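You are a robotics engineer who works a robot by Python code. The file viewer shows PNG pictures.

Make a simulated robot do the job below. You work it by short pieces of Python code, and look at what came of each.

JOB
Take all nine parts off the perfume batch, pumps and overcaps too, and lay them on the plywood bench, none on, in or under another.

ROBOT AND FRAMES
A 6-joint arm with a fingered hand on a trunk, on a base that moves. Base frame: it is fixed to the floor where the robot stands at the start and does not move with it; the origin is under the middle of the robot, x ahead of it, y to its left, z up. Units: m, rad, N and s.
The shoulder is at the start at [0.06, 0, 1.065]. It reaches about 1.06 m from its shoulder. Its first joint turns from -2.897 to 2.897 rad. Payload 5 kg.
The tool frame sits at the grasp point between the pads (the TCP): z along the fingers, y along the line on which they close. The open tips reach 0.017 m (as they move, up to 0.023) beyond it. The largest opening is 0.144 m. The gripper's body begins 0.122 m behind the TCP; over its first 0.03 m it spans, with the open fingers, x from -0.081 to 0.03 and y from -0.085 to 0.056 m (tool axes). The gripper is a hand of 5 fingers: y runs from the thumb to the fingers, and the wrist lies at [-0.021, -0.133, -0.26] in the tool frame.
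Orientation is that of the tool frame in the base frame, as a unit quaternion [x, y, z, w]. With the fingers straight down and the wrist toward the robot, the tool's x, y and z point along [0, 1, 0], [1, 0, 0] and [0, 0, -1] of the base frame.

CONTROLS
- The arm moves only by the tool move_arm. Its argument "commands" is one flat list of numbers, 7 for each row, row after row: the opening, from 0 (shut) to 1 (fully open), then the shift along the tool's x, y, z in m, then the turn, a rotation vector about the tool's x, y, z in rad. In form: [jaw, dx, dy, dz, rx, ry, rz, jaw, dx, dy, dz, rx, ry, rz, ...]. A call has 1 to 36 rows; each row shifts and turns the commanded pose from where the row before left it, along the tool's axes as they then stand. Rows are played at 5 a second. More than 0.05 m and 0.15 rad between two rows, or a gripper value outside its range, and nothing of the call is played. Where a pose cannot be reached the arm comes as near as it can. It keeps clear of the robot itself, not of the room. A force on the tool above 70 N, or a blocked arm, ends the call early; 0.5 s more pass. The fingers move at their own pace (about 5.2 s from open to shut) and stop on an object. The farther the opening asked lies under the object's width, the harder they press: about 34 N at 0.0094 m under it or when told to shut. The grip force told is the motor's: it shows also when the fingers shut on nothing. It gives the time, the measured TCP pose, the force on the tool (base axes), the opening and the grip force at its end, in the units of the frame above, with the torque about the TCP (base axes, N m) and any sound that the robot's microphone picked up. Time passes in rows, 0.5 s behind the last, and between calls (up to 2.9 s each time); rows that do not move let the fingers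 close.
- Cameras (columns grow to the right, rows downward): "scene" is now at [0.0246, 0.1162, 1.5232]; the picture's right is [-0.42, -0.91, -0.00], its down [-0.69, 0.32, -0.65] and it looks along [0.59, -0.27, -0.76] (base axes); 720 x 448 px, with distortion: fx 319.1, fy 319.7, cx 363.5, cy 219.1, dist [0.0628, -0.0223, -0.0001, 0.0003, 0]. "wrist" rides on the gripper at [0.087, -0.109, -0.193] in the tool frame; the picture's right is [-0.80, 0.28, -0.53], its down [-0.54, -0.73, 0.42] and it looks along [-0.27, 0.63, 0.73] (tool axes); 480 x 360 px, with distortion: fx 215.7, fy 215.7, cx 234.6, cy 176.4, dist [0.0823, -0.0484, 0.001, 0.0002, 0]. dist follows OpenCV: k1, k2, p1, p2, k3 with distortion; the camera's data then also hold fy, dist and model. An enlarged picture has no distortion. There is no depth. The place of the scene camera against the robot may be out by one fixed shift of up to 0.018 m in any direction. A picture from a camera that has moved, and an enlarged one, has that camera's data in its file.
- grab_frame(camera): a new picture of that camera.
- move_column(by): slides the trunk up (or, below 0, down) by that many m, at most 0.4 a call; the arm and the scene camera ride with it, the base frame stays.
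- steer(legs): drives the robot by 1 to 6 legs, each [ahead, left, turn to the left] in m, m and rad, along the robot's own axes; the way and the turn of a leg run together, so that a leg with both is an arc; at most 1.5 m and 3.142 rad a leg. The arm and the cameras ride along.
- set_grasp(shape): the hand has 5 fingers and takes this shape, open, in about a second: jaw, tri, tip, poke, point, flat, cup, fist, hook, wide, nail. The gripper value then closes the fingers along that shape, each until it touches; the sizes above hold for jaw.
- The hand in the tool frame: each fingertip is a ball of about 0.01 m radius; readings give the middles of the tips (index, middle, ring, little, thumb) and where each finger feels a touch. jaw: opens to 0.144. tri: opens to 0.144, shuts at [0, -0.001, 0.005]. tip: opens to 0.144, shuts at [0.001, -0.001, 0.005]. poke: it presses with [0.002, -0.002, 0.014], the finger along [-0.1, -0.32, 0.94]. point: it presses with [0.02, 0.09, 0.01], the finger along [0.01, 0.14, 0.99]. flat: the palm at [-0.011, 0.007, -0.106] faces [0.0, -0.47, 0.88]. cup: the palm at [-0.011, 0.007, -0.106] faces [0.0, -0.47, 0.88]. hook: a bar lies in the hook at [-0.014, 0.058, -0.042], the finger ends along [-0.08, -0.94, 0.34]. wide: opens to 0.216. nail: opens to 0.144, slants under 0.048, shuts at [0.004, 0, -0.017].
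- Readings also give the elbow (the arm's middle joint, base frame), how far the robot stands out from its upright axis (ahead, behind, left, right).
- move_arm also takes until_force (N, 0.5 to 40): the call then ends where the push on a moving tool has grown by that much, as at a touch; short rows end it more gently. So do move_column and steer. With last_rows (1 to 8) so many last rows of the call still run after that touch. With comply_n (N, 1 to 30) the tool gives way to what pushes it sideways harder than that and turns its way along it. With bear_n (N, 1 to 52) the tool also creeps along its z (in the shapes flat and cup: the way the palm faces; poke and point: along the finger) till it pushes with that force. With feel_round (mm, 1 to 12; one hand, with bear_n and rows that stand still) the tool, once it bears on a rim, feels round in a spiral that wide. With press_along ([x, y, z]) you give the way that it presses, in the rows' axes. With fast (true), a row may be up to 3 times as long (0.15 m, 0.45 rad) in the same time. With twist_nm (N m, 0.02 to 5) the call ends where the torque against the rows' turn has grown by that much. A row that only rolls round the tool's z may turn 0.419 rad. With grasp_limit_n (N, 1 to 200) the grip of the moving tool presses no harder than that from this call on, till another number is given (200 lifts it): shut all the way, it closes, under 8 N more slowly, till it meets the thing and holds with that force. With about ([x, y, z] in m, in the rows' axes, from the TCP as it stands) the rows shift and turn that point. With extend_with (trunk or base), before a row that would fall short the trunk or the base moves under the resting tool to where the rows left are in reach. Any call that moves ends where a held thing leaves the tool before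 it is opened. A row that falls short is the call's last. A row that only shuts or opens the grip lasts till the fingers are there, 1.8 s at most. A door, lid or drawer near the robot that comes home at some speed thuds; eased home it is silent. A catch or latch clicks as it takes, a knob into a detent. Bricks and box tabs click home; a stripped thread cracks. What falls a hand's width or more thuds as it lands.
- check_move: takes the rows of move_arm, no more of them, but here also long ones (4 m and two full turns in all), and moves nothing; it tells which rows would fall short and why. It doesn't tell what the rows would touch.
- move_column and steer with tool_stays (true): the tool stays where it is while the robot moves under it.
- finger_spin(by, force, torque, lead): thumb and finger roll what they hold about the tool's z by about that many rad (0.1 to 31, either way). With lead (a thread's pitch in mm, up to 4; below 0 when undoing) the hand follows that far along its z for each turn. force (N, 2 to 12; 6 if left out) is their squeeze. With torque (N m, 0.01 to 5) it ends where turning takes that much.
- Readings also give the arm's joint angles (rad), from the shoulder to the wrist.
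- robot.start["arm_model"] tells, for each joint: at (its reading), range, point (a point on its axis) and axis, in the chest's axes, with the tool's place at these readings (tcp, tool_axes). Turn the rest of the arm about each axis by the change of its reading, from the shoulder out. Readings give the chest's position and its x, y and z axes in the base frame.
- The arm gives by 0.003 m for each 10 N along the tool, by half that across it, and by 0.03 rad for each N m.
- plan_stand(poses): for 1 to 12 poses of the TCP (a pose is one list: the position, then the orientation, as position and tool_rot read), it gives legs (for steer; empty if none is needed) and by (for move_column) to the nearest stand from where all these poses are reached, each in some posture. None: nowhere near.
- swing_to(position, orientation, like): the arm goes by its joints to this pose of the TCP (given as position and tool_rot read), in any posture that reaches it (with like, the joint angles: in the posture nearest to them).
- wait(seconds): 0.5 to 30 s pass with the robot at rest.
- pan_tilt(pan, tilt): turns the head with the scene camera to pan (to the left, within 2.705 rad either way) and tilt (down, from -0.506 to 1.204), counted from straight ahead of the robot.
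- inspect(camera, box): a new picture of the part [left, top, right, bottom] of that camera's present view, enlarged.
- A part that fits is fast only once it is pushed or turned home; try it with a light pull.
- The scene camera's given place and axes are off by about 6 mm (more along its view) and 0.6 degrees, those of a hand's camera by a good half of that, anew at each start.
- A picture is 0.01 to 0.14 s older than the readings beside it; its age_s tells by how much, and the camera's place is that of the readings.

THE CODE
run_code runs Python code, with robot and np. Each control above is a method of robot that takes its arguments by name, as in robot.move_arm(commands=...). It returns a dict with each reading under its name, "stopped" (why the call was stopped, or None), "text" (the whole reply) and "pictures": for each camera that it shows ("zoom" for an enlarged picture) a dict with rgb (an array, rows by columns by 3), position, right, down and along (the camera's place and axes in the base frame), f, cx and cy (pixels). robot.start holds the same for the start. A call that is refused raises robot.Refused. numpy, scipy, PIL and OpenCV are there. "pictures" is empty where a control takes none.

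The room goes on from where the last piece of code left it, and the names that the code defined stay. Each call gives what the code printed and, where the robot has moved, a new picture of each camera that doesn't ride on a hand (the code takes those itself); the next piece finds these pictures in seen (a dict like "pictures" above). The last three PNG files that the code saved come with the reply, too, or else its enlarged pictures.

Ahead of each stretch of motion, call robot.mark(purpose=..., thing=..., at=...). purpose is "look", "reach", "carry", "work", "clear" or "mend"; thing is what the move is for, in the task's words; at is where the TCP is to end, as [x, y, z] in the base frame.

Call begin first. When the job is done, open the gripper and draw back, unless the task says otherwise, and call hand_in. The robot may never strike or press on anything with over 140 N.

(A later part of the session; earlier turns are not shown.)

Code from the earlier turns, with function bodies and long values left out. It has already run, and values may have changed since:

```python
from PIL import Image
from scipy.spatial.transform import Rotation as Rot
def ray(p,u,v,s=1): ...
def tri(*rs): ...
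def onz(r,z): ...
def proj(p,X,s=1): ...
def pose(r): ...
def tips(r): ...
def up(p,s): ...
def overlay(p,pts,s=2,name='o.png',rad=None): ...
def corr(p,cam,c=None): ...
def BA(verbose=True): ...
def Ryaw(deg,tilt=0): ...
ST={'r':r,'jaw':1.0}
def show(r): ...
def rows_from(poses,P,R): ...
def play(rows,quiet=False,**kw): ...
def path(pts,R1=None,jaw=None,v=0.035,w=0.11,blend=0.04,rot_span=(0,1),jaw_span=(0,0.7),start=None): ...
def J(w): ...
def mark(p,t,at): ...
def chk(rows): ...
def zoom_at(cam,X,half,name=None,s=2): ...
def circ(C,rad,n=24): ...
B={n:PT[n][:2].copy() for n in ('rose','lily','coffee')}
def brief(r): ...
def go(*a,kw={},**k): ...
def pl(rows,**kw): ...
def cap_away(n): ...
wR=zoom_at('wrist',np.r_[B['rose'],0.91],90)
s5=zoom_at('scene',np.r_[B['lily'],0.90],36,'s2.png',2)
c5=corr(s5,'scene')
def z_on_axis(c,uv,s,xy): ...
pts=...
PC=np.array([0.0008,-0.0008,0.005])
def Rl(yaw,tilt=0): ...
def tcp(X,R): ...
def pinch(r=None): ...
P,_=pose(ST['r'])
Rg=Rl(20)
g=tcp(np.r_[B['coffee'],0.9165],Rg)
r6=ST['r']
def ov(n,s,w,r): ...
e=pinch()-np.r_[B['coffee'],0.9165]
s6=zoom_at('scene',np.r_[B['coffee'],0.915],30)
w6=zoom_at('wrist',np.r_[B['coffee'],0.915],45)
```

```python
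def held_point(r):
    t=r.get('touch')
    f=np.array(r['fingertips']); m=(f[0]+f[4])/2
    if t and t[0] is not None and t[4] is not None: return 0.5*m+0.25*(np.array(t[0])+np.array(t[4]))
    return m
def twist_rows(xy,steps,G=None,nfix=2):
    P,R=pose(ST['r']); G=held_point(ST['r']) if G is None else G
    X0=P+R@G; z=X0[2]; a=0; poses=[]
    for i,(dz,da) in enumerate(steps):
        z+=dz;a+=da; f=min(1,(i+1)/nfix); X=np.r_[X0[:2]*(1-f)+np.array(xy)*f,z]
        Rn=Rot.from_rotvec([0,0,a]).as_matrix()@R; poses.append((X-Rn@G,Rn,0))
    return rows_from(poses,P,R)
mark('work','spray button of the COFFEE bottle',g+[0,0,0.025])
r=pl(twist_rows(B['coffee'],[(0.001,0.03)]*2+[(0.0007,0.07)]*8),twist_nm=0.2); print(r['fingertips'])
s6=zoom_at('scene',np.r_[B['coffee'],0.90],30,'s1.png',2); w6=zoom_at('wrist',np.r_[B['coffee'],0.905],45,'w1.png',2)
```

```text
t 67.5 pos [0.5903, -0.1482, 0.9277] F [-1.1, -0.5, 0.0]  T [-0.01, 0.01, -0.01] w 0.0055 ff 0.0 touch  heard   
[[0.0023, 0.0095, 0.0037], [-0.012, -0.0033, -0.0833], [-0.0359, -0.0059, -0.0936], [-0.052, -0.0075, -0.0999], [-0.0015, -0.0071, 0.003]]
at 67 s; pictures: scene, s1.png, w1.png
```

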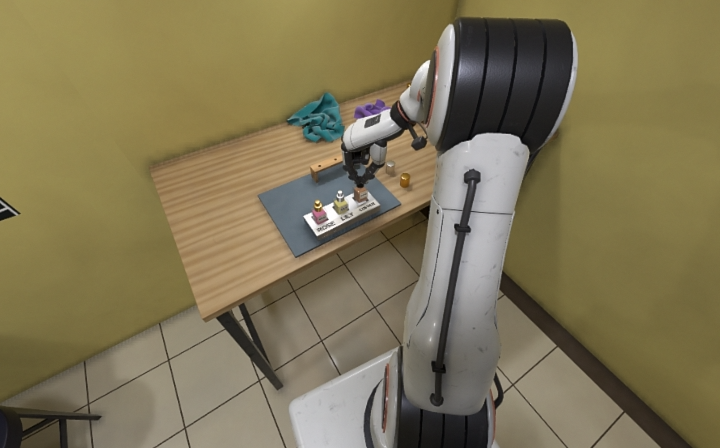

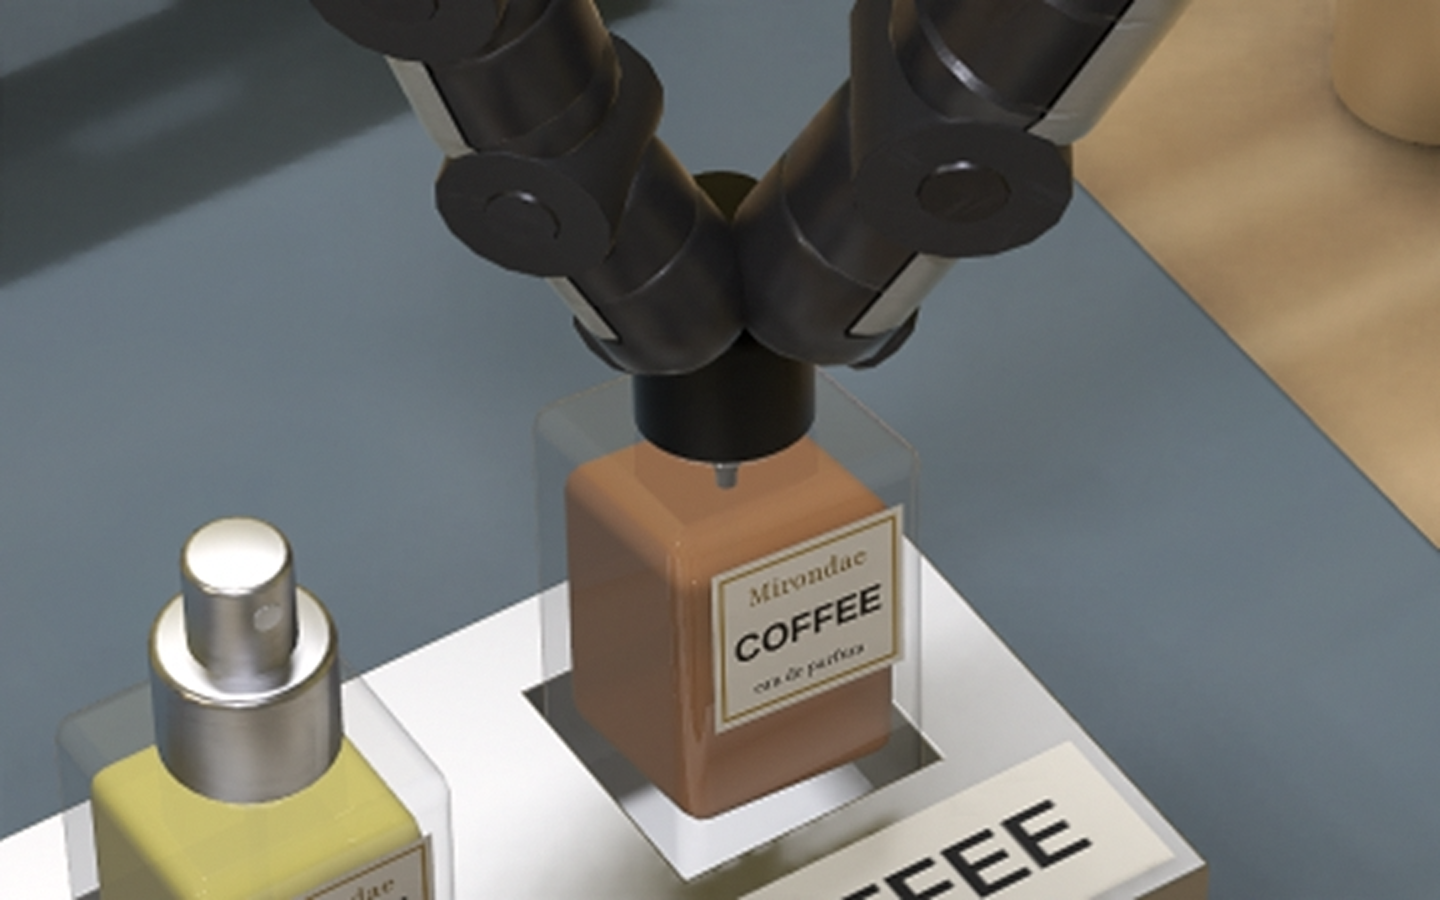

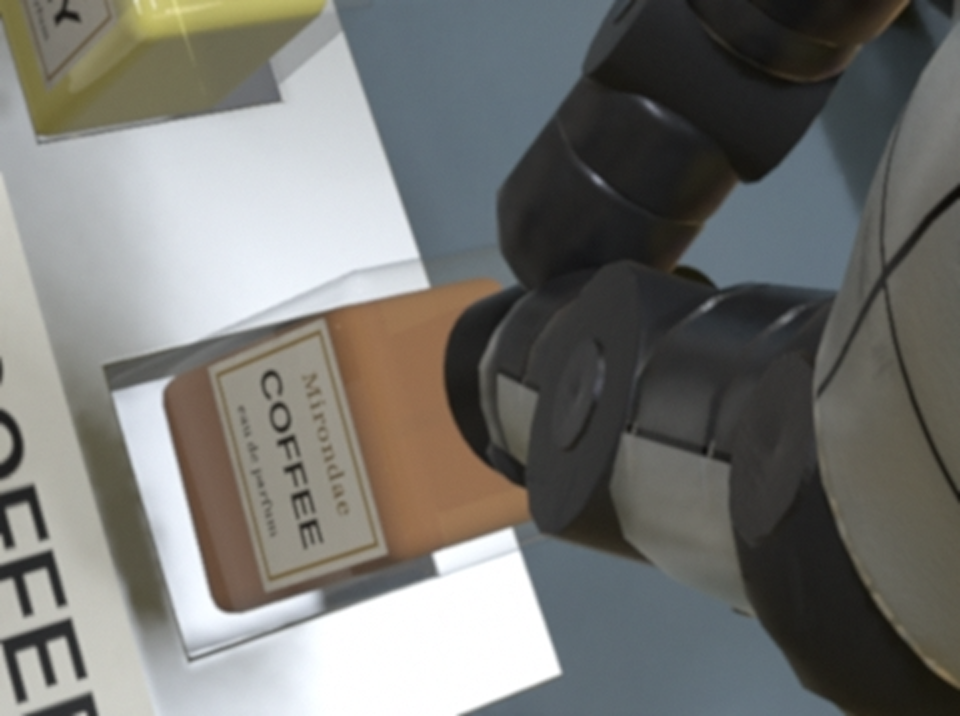

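```python
r=robot.wait(seconds=1.0); ST['r']=r; show(r)
s7=zoom_at('scene',np.r_[B['coffee'],0.89],30,'s1.png',2); w7=zoom_at('wrist',np.r_[B['coffee'],0.89],55,'w1.png',2)
```

```text
time: 68.5
position: [0.5899, -0.1477, 0.9282]
tool_rot: [0.296, 0.955, 0.024, 0.008]
ft_force: [-1.3, 0.7, 1.9]
mean force: [-0.78, 0.33, 0.51]
ft_torque: [0.01, 0.0, 0.0]
gripper_width: 0.0024
finger_force: 4.9
fingertips: [[0.0027, 0.0084, 0.0057], [-0.0118, -0.0046, -0.075], [-0.0345, -0.0105, -0.0846], [-0.0508, -0.0102, -0.0936], [0.0006, -0.0089, 0.0029]]
joint angles: [0.543, 0.403, 0.0, 1.744, 0.435, 1.3, -2.292]
at 68 s; pictures: scene, s1.png, w1.png
```

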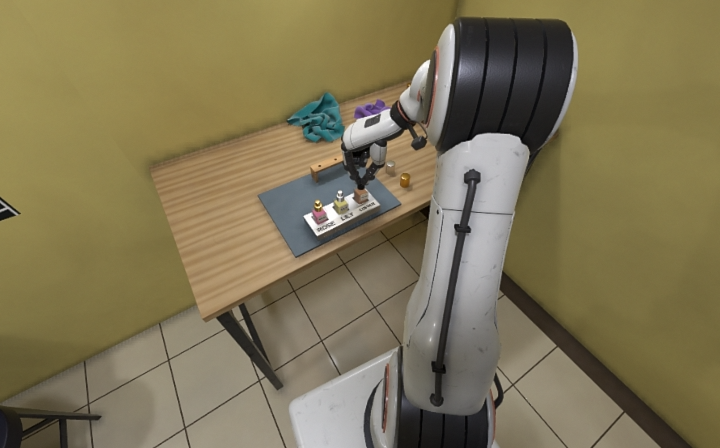

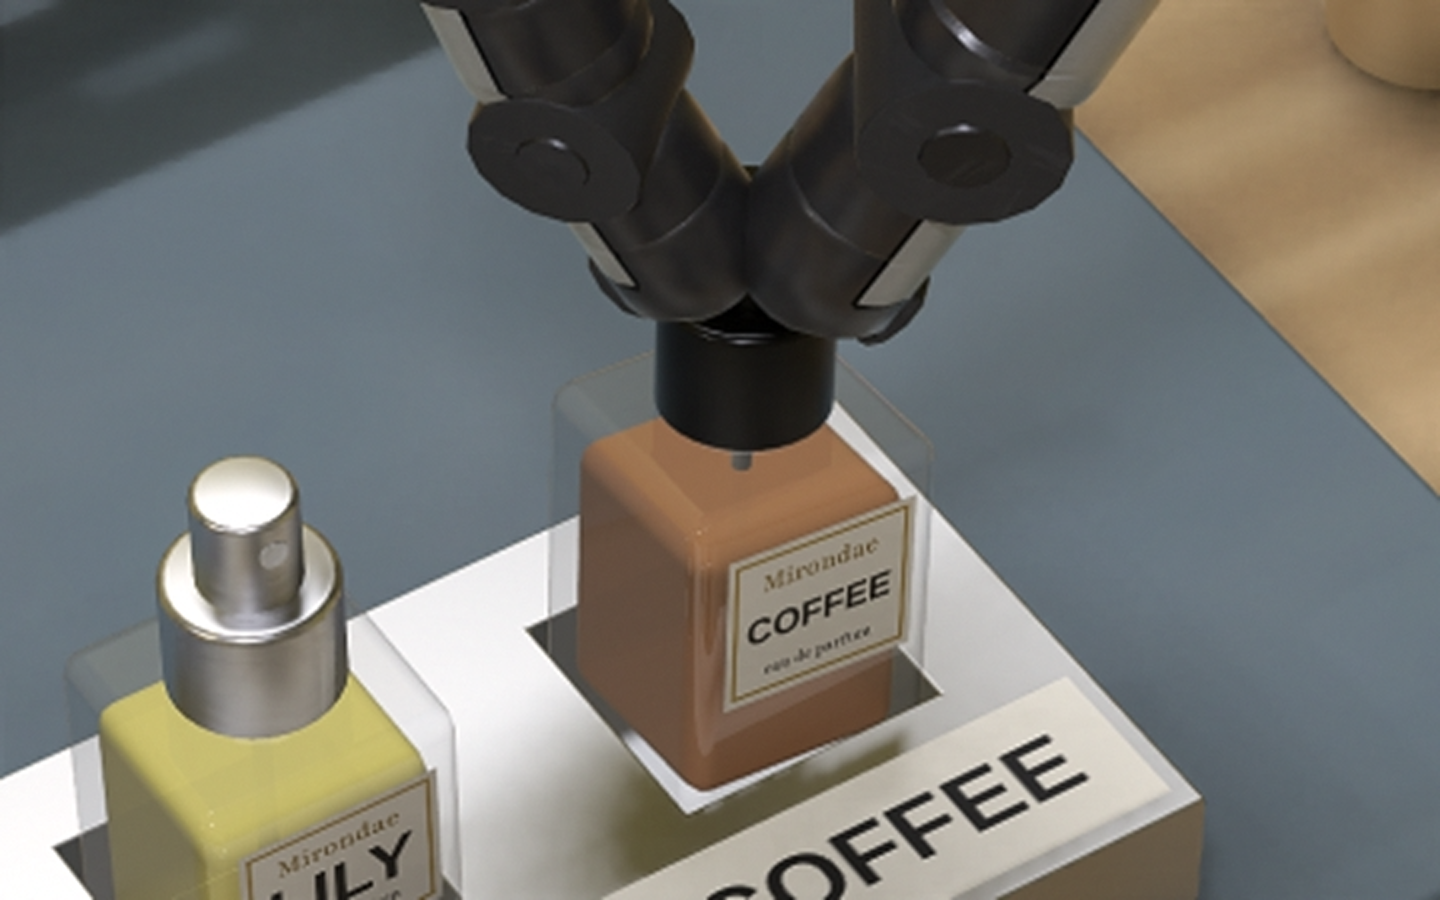

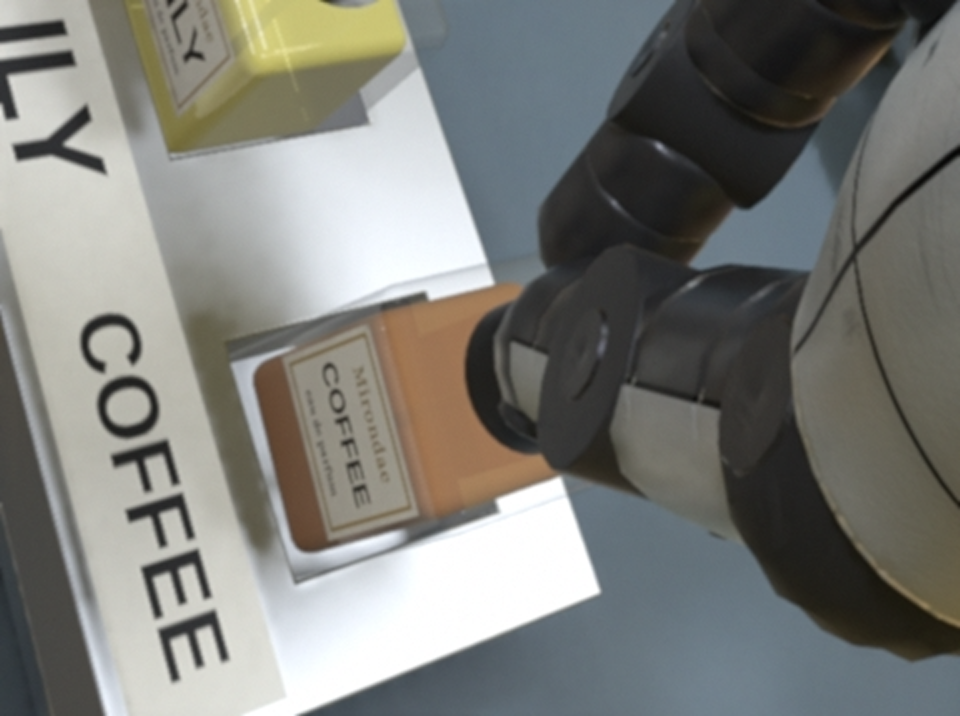

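```python
mark('mend','spray button of the COFFEE bottle',pose(ST['r'])[0])
r=pl([[J(0.012),0,0,0,0,0,0],[J(0.026),0,0,0,0,0,0]]); print(r['fingertips'])
s7=zoom_at('scene',np.r_[B['coffee'],0.90],30); w7=zoom_at('wrist',np.r_[B['coffee'],0.905],45); ov('coffee',s7,w7,r)
```

```text
t 70.2 pos [0.5902, -0.1479, 0.9279] F [-0.2, 1.7, -0.3] [-0.06, -0.01, 0.15] T [0.01, 0.02, 0.0] w 0.0214 ff 0.1 touch  heard   
[[0.0007, 0.0222, 0.0067], [-0.0118, -0.0062, -0.0668], [-0.0343, -0.0097, -0.078], [-0.0516, -0.0114, -0.0876], [0.0002, -0.0245, 0.0044]]
[ 0.6024 -0.129   0.9223] [ 0.5763 -0.1678  0.9223] [ 0.5893 -0.1484  0.9223]
at 70 s; pictures: scene, o1.png, o2.png
```

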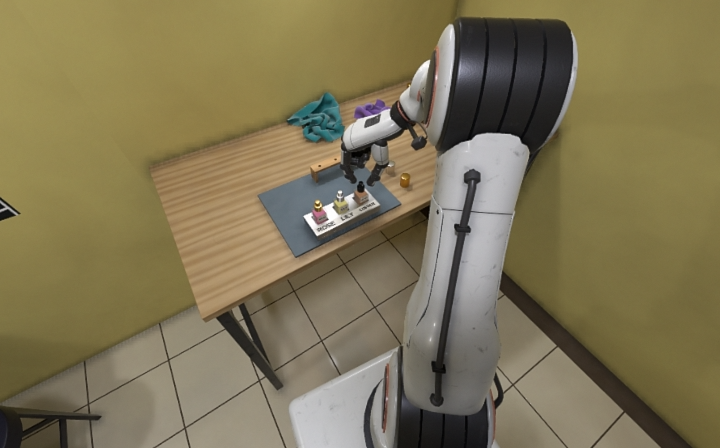

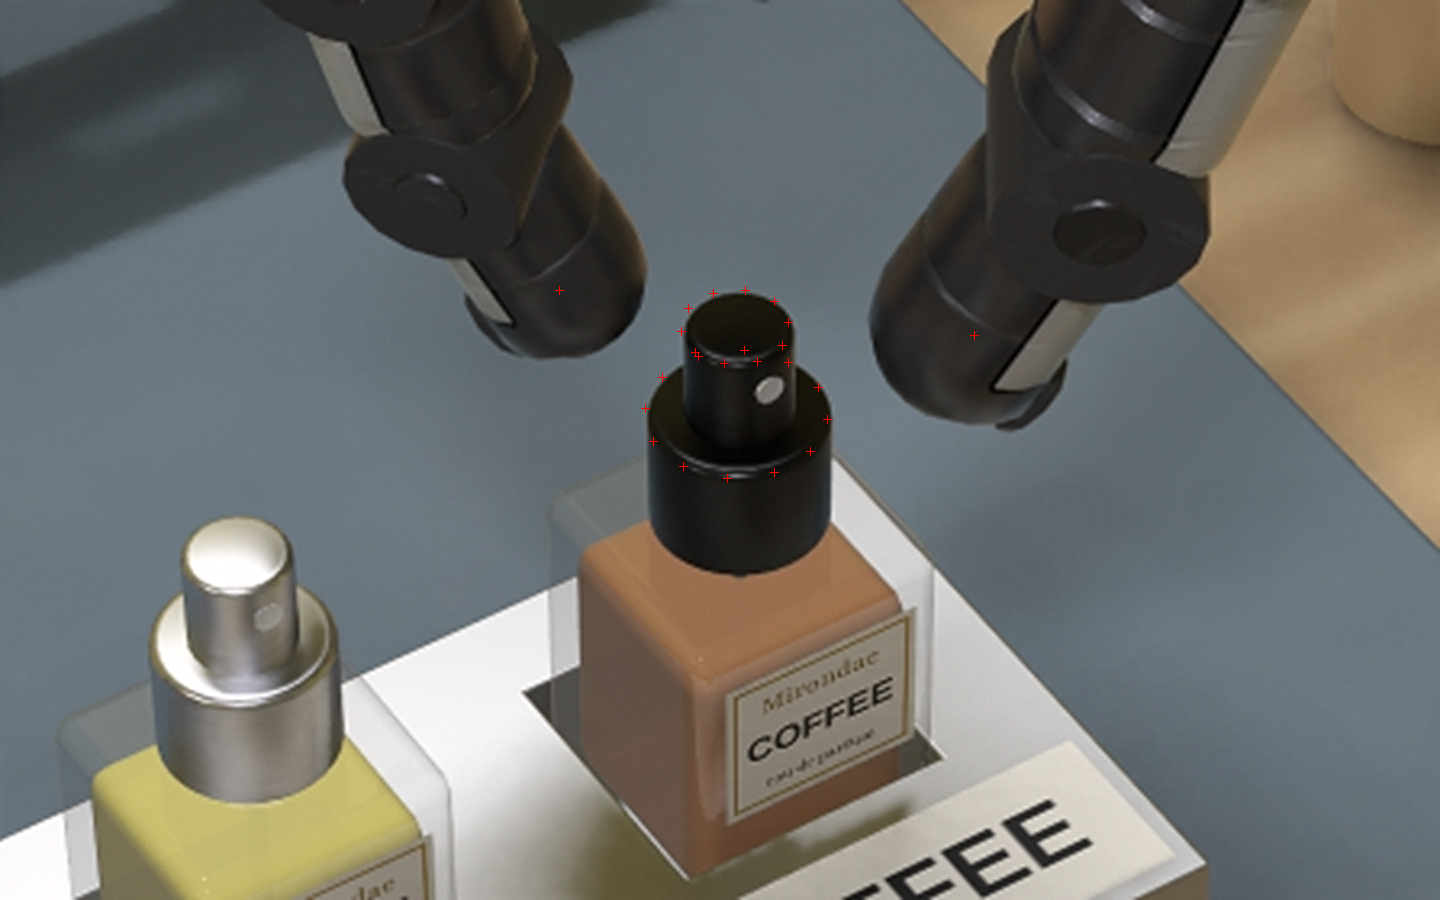

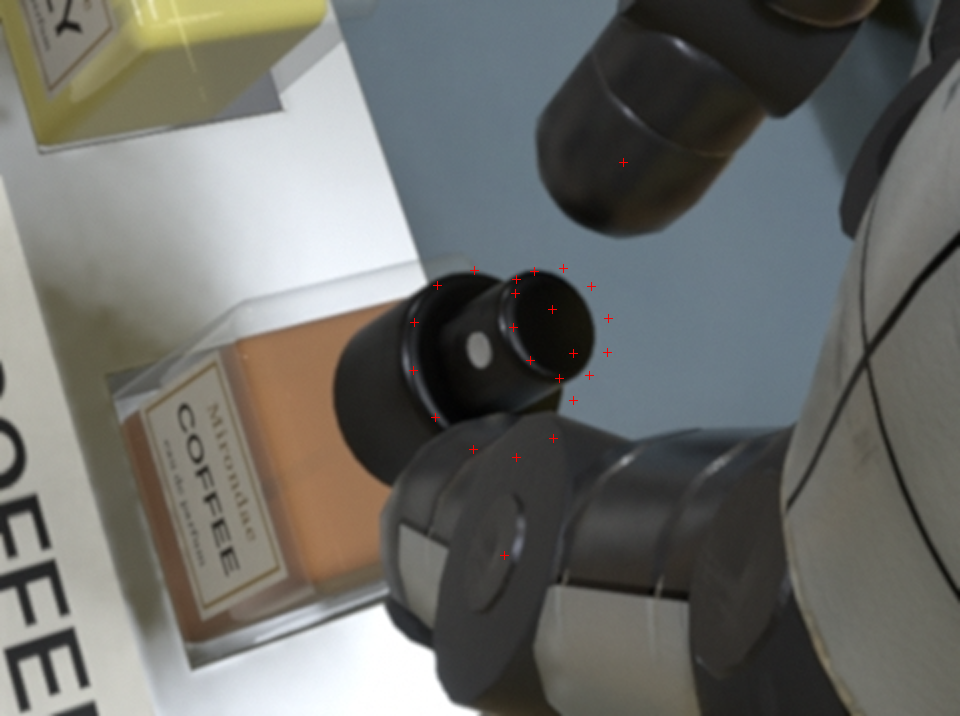

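```python
wz=zoom_at('wrist',np.r_[B['lily'],0.907],22); Image.fromarray(up(wz,2)).save('a.png')
wz2=zoom_at('wrist',np.r_[B['coffee'],0.907],24); q=corr(wz2,'wrist'); q['rgb']=(255*(wz2['rgb']/255.)**0.5).astype(np.uint8)
overlay(q,circ(np.r_[B['coffee'],0.920],0.006,10)+circ(np.r_[B['coffee'],0.9065],0.0103,12),2,'b.png')
sz=zoom_at('scene',np.r_[(B['lily']+B['rose'])/2,0.907],20,'c.png',2)
```

```text
at 70 s; pictures: a.png, b.png, c.png
```

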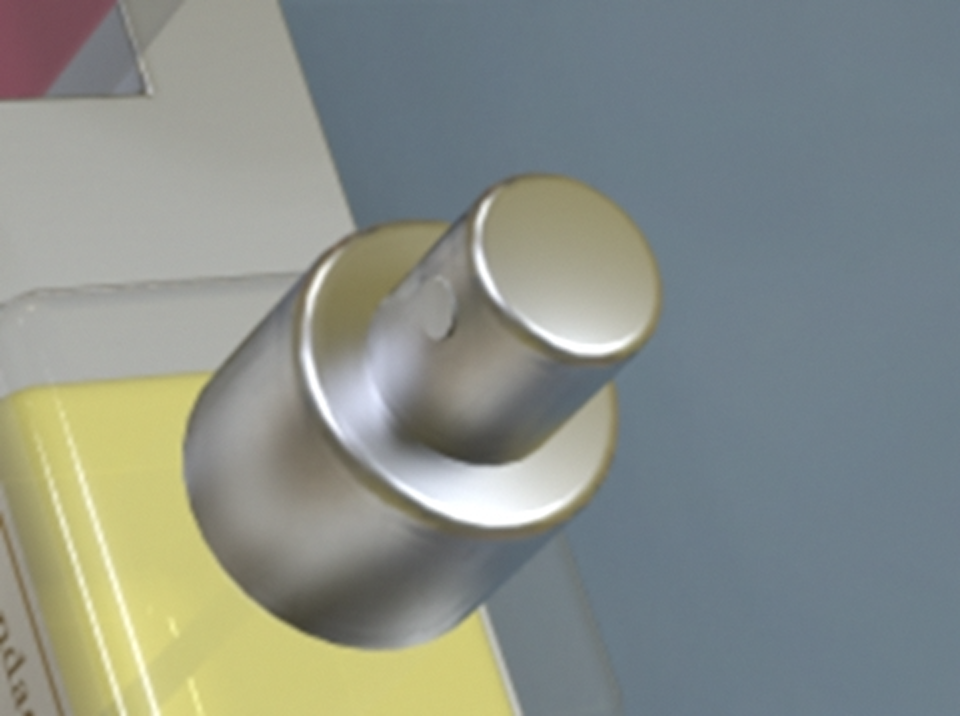

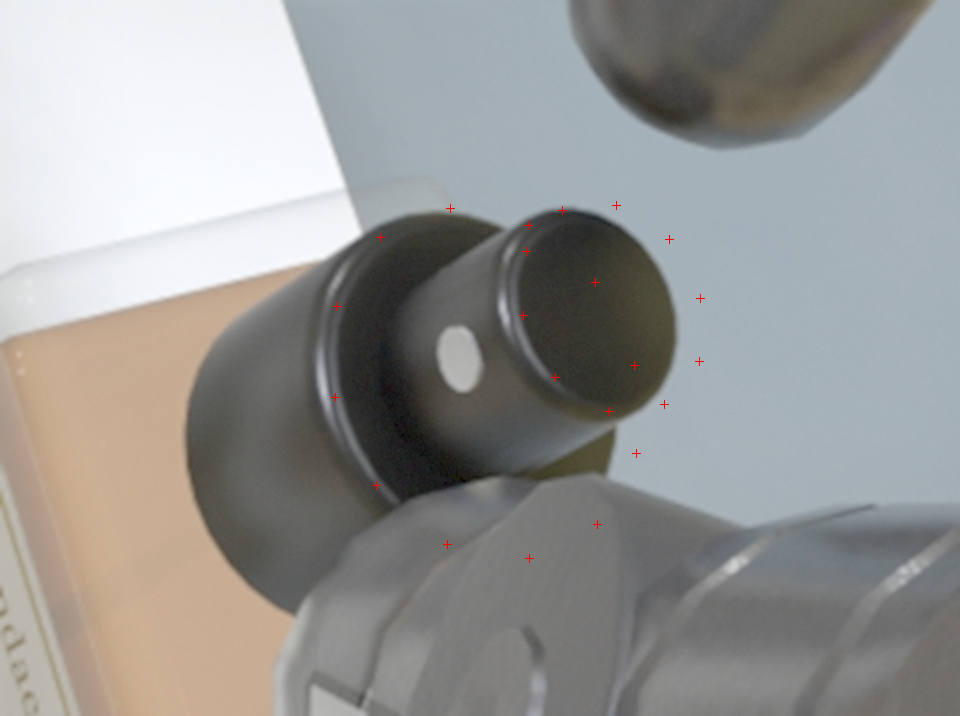

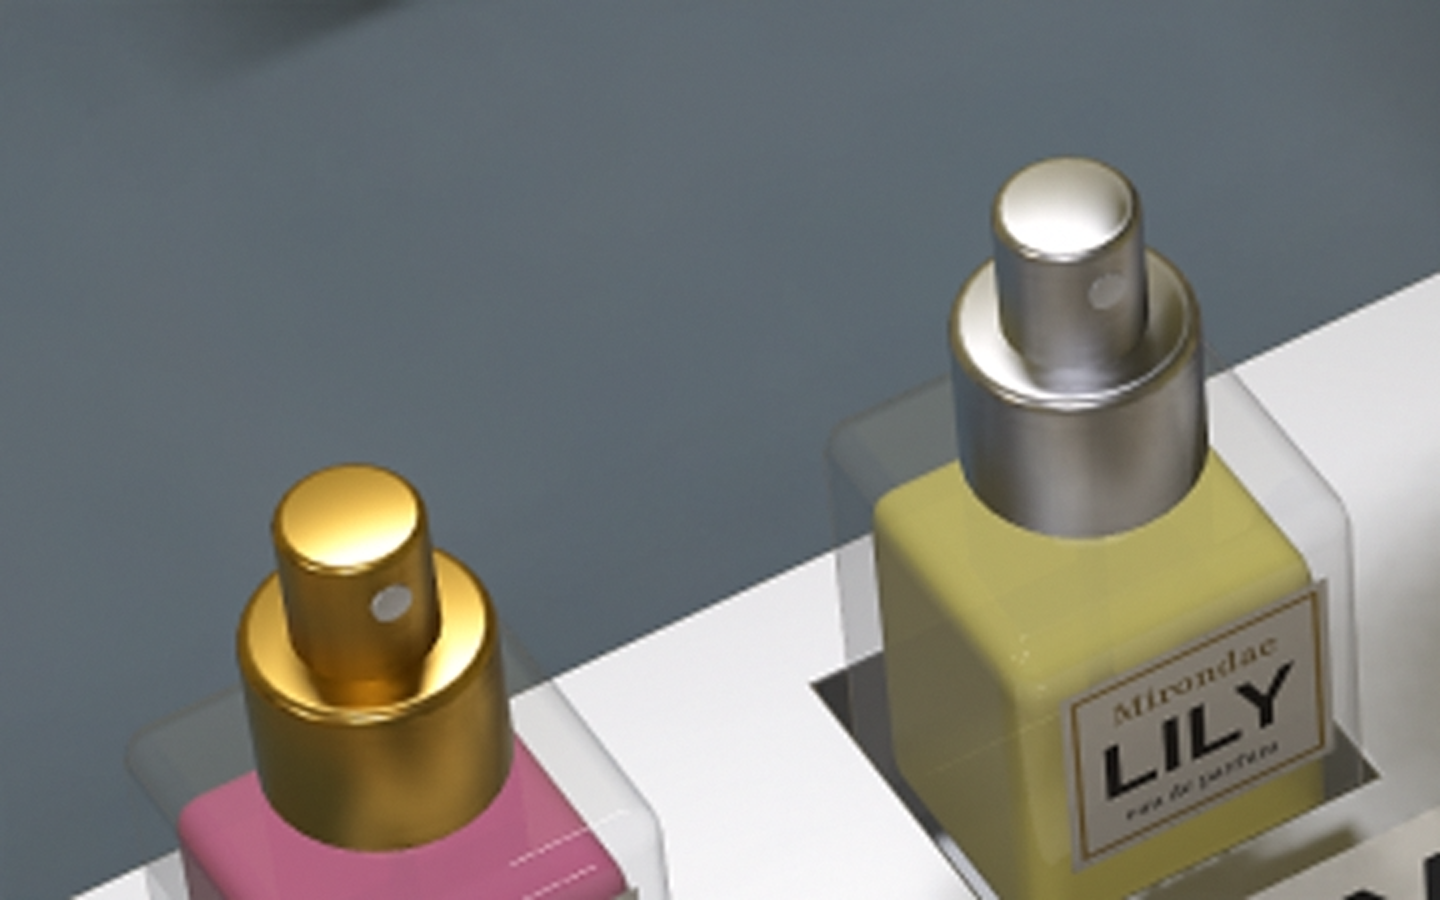

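```python
def in_tool(pic,uv,s,z,r=None):
    P,R=pose(r or ST['r']); X=onz(ray(corr(pic,'wrist'),*uv,s),z); return X,R.T@(X-P)
X,t=in_tool(wz2,(592,312),2,0.920); print(X,t)
print('lily',in_tool(wz,(568,263),2,0.920))
PC=np.array([0.0008,0.0,0.005])
Rg=Rl(56); g=tcp(np.r_[X[:2],0.9162],Rg)
mark('mend','spray button of the COFFEE bottle',g)
r=go([g],Rg,J(0.02),v=0.004); print(r['fingertips'])
s7=zoom_at('scene',np.r_[B['coffee'],0.91],22); w7=zoom_at('wrist',np.r_[B['coffee'],0.915],30); ov('coffee',s7,w7,r)
```

```text
[ 0.5894 -0.1455  0.92  ] [0.002  0.0012 0.008 ]
lily (array([ 0.5804, -0.0816,  0.92  ]), array([0.0456, 0.0487, 0.0102]))
t 71.5 pos [0.5903, -0.145, 0.9231] F [-0.5, 0.4, -0.1]  T [0.01, -0.01, 0.0] w 0.0187 ff 0.0 touch  heard   
[[0.0006, 0.0213, 0.0057], [-0.0118, -0.0062, -0.0668], [-0.0343, -0.0097, -0.078], [-0.0516, -0.0114, -0.0876], [0.0002, -0.0222, 0.0056]]
[ 0.6018 -0.1268  0.9184] [ 0.5779 -0.1631  0.9164] [ 0.5899 -0.1449  0.9174]
at 71 s; pictures: scene, o1.png, o2.png
```

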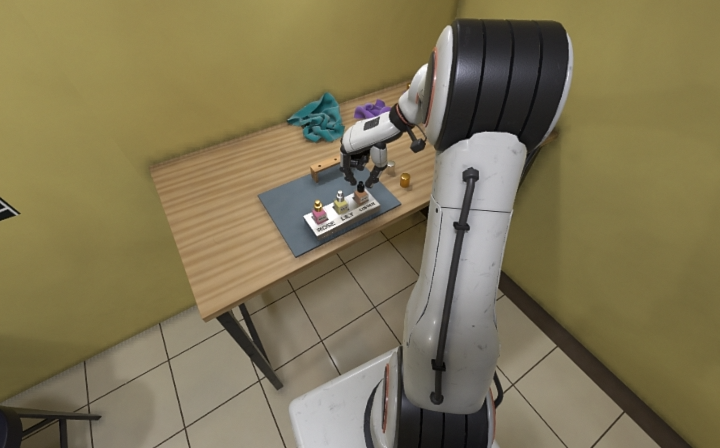

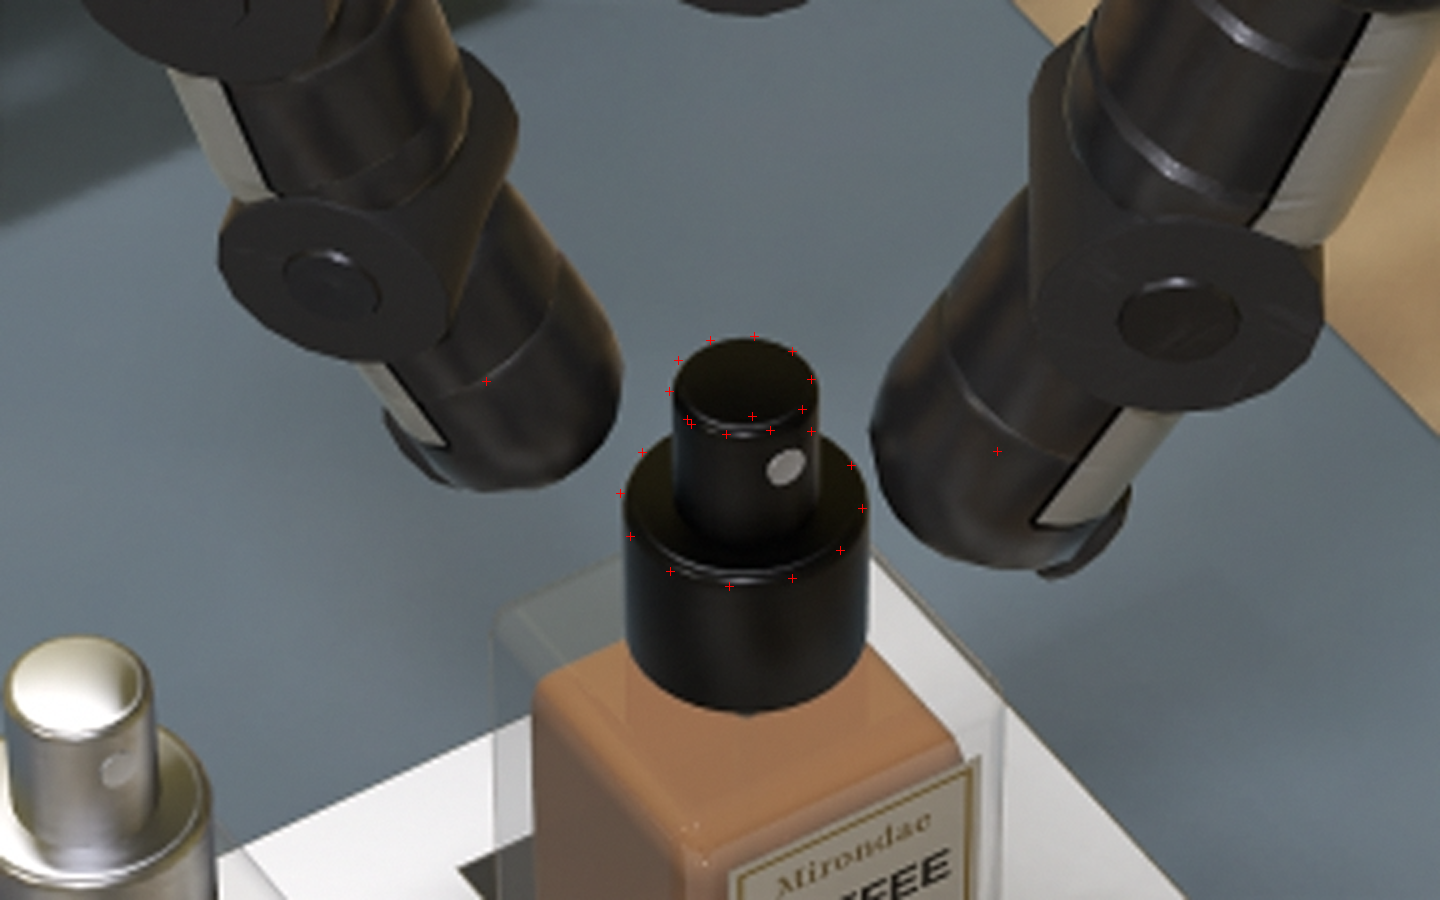

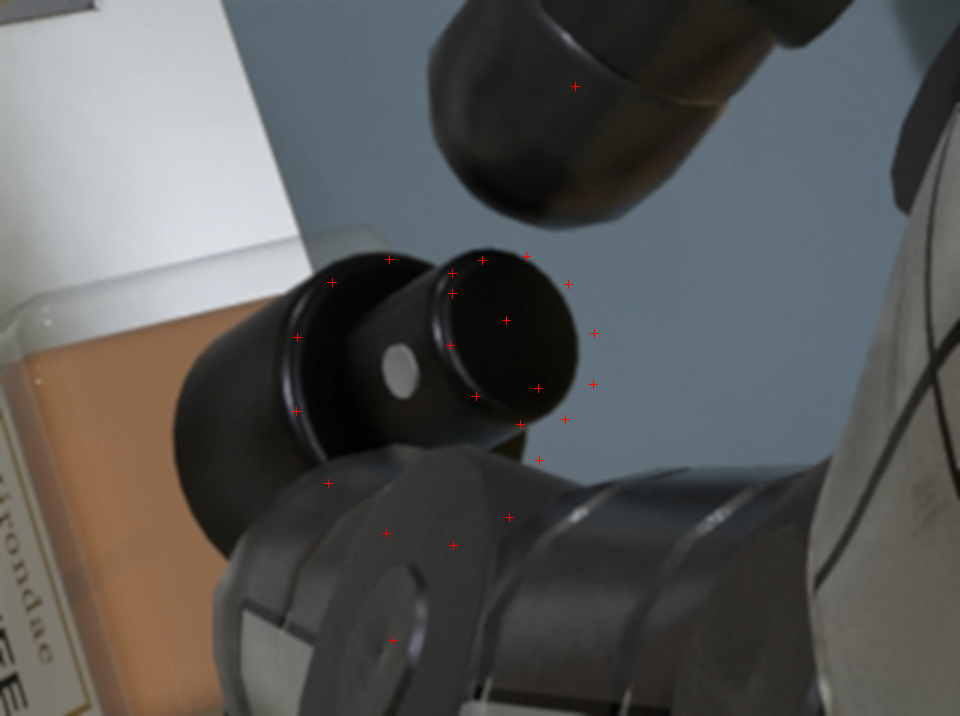

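```python
X,t=in_tool(w7,(507,335),2,0.920); print(X,t)
mark('work','spray button of the COFFEE bottle',g+[0,0,0.02])
r=pl([[J(0.014),0,0,0.001,0,0,0],[0,0,0,0,0,0,0]],grasp_limit_n=6); print(r['fingertips'])
s7=zoom_at('scene',np.r_[B['coffee'],0.90],26); w7=zoom_at('wrist',np.r_[B['coffee'],0.91],36); ov('coffee',s7,w7,r)
```

```text
[ 0.5897 -0.1449  0.92  ] [ 0.0006 -0.0004  0.0031]
t 72.9 pos [0.5887, -0.144, 0.9205] F [0.0, 0.4, 0.0]  T [0.02, -0.03, 0.01] w 0.0032 ff 6.3 touch [[-0.0003, 0.0049, 0.0062], None, None, None, [-0.0002, -0.0062, 0.0048]] heard   
[[0.001, 0.013, 0.0074], [-0.0121, -0.0052, -0.0752], [-0.0353, -0.0101, -0.0865], [-0.0505, -0.0107, -0.0955], [-0.0002, -0.0153, 0.0052]]
[ 0.5953 -0.1324  0.9137] [ 0.5805 -0.1566  0.9146] [ 0.5879 -0.1445  0.9142]
at 73 s; pictures: scene, o1.png, o2.png
```

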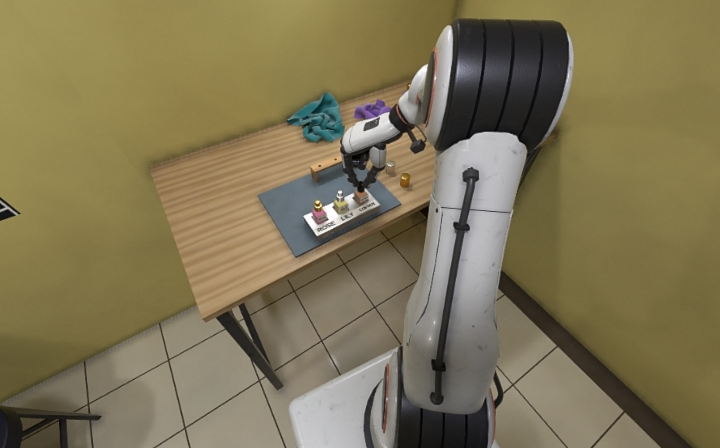

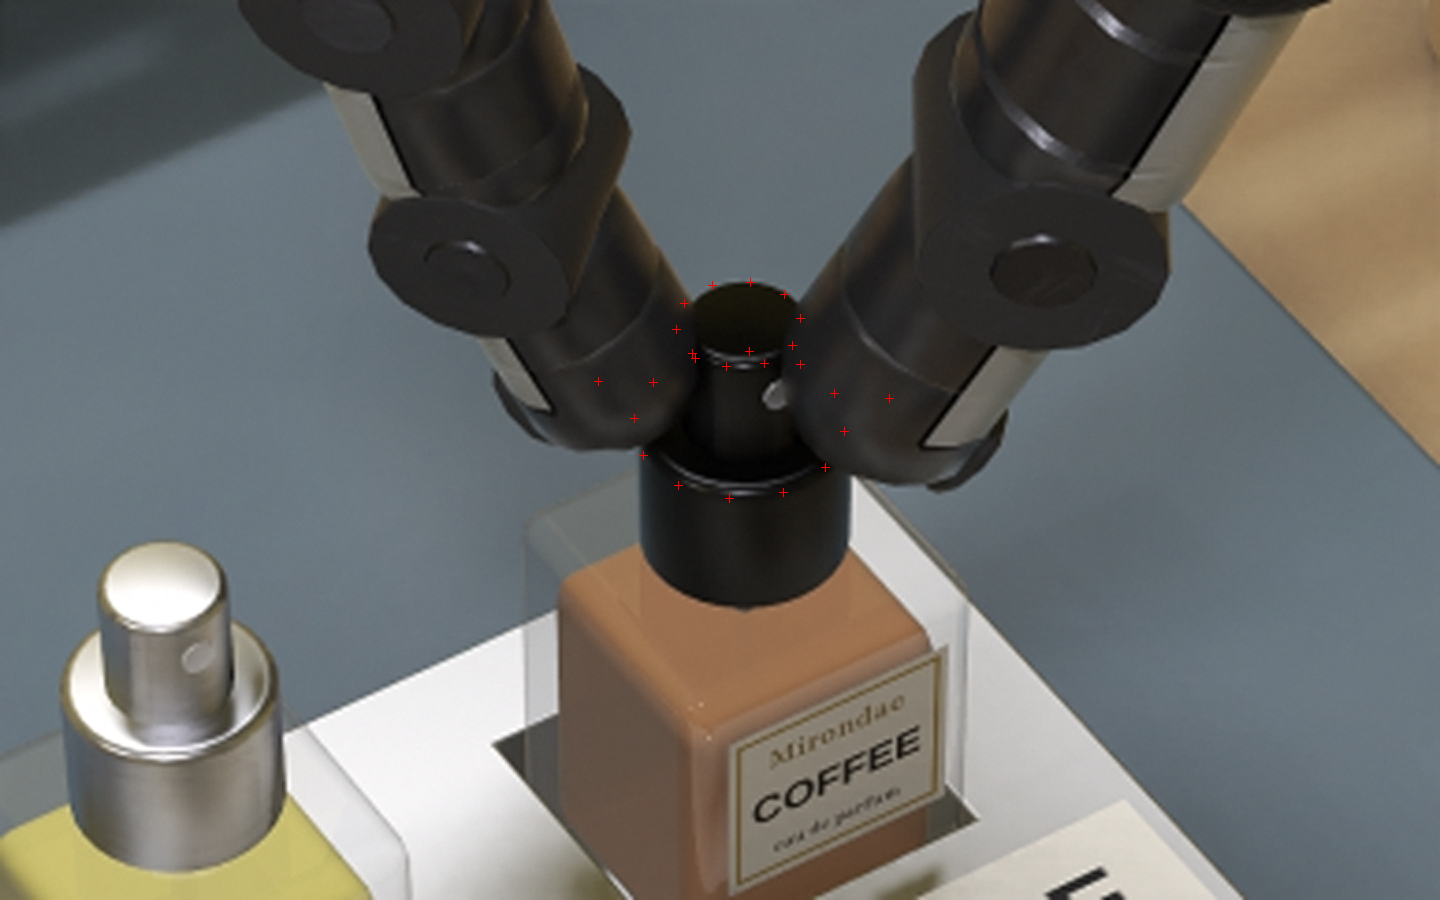

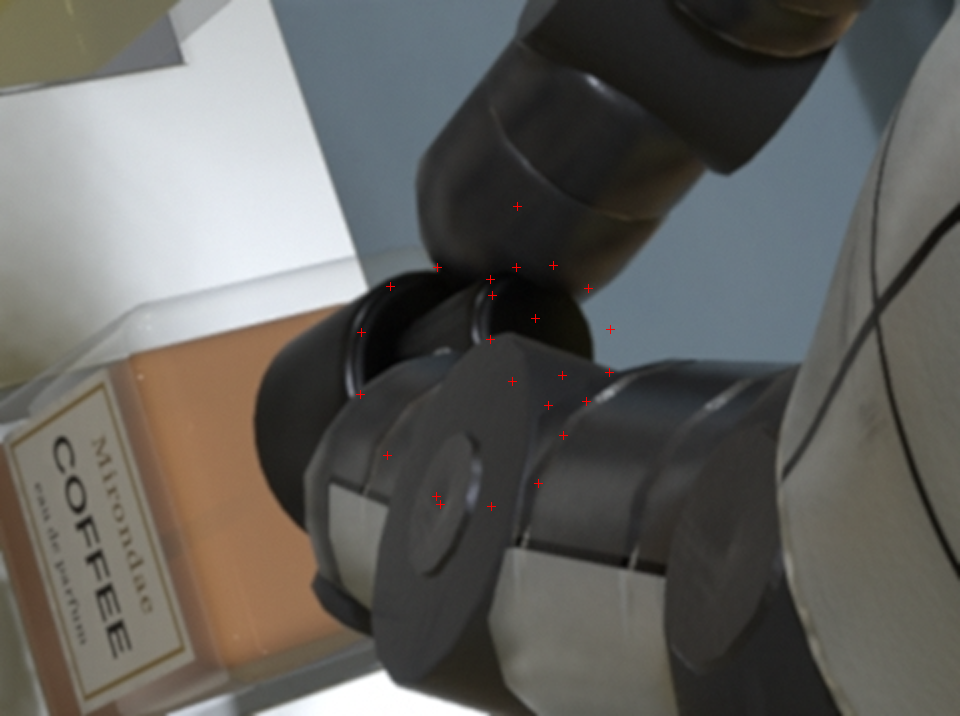

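```python
r=pl([[0,0,0,-0.0015,0,0,0]]*2); print(r['fingertips'])
s8=zoom_at('scene',np.r_[B['coffee'],0.90],26,'s0.png',1)
r=robot.finger_spin(by=2.0,force=6,lead=-4); ST['r']=r; show(r)
s7=zoom_at('scene',np.r_[B['coffee'],0.90],26); w7=zoom_at('wrist',np.r_[B['coffee'],0.91],36); ov('coffee',s7,w7,r)
```

```text
t 73.8 pos [0.5886, -0.1462, 0.9252] F [-0.6, 0.3, -1.1]  T [0.05, 0.0, 0.02] w 0.0025 ff 6.3 touch [[-0.0002, 0.0056, 0.0062], None, None, None, [0.0002, -0.0067, 0.0048]] heard   
[[0.001, 0.013, 0.0074], [-0.0121, -0.0035, -0.0822], [-0.0364, -0.0067, -0.0921], [-0.0524, -0.007, -0.1002], [0.0, -0.0162, 0.0049]]
time: 92.8
position: [0.5896, -0.1438, 0.9353]
tool_rot: [0.577, 0.816, 0.03, -0.009]
ft_force: [-0.5, -0.3, -0.8]
ft_torque: [-0.01, -0.01, -0.01]
gripper_width: 0.0001
finger_force: 5.9
fingertips: [[0.0025, 0.0063, 0.0052], [-0.0117, -0.0026, -0.0827], [-0.0362, -0.006, -0.0932], [-0.0529, -0.0082, -0.0995], [0.0001, -0.0104, 0.0034]]
joint angles: [0.503, 0.206, 0.0, 2.004, 0.703, 0.794, -1.691]
fingers rolled: 2.007
strokes: 3
stopped: the grip shut on nothing
STOPPED the grip shut on nothing
[ 0.5948 -0.139   0.9305] [ 0.5798 -0.147   0.9315] [ 0.5873 -0.143   0.931 ]
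at 93 s; pictures: scene, s0.png, o1.png, o2.png
```

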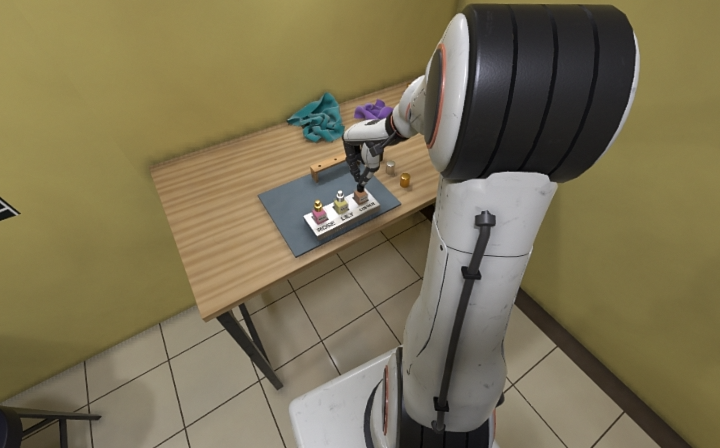

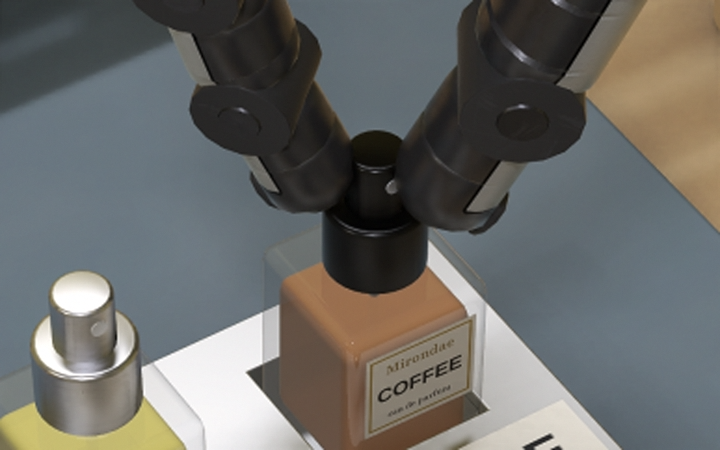

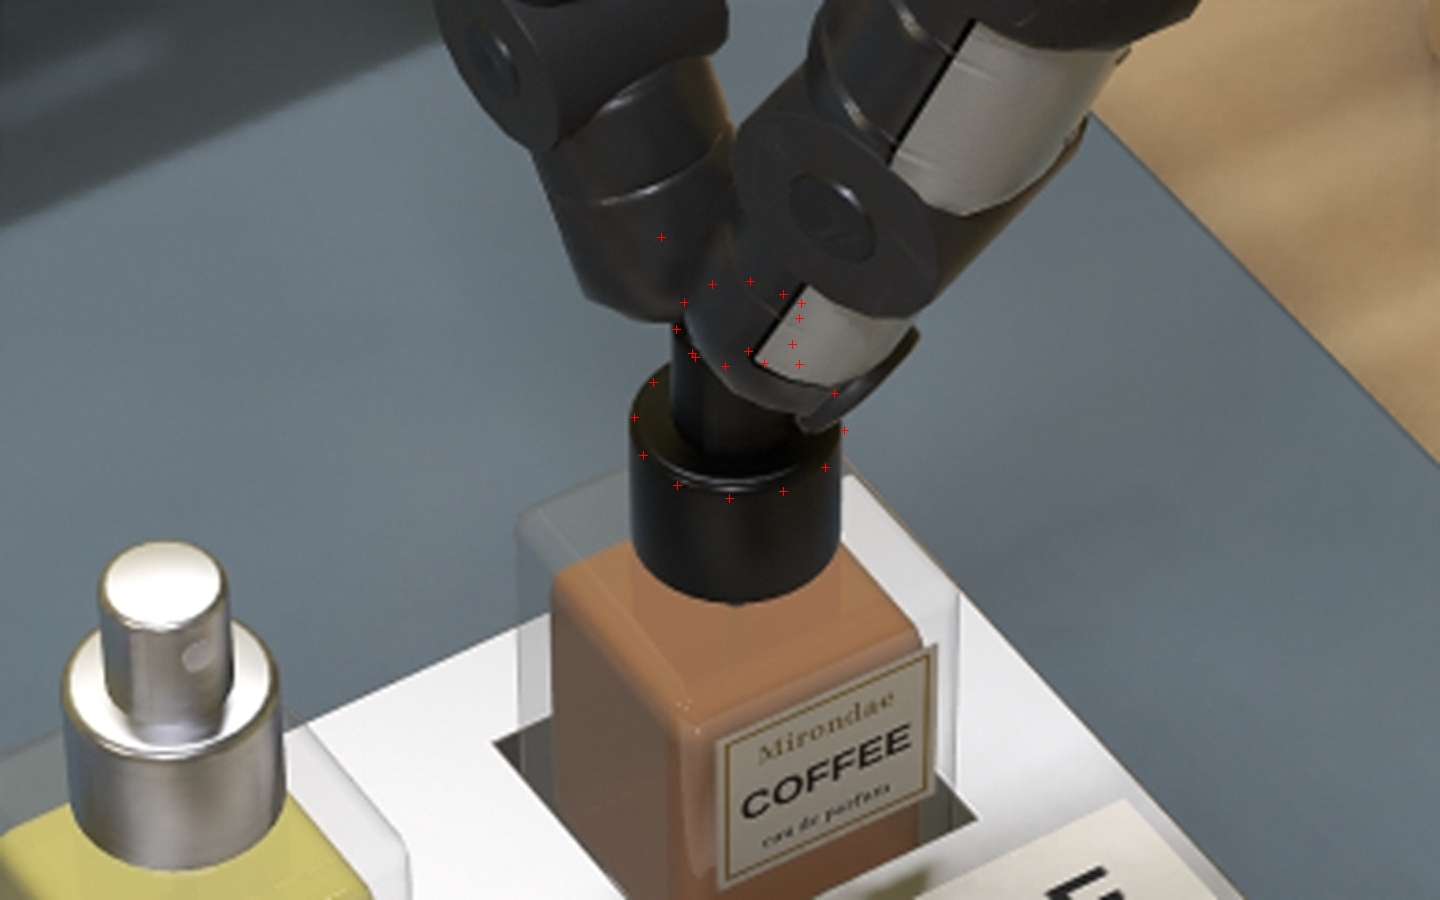

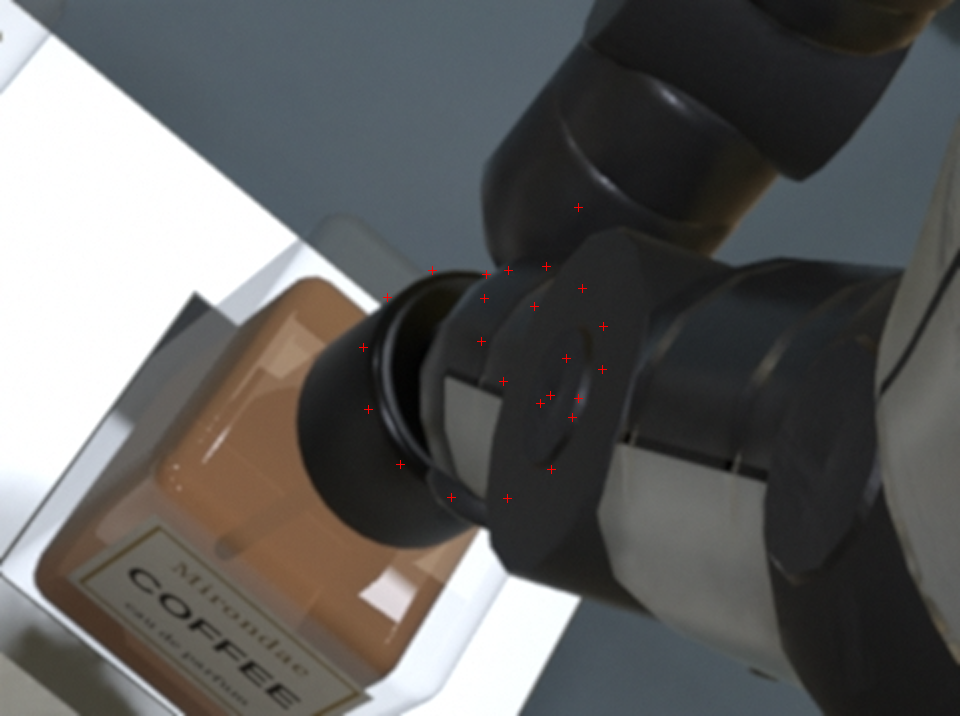

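```python
mark('mend','spray button of the COFFEE bottle',g)
ST['jaw']=0
r=pl([[J(0.03),0,0,0,0,0,0]]); print(r['fingertips'])
s7=zoom_at('scene',np.r_[B['coffee'],0.90],26); w7=zoom_at('wrist',np.r_[B['coffee'],0.91],36); ov('coffee',s7,w7,r)
```

```text
t 94.2 pos [0.5897, -0.1439, 0.9352] F [-0.4, 0.2, -0.7] [0.05, -0.03, 0.05] T [-0.01, -0.03, -0.02] w 0.0279 ff 0.2 touch  heard   
[[0.0004, 0.0257, 0.0055], [-0.0116, -0.0052, -0.0664], [-0.0359, -0.0102, -0.0782], [-0.0527, -0.0124, -0.088], [0.0005, -0.0257, 0.0042]]
[ 0.6139 -0.1347  0.9307] [ 0.5654 -0.1517  0.93  ] [ 0.5896 -0.1432  0.9304]
at 94 s; pictures: scene, o1.png, o2.png
```

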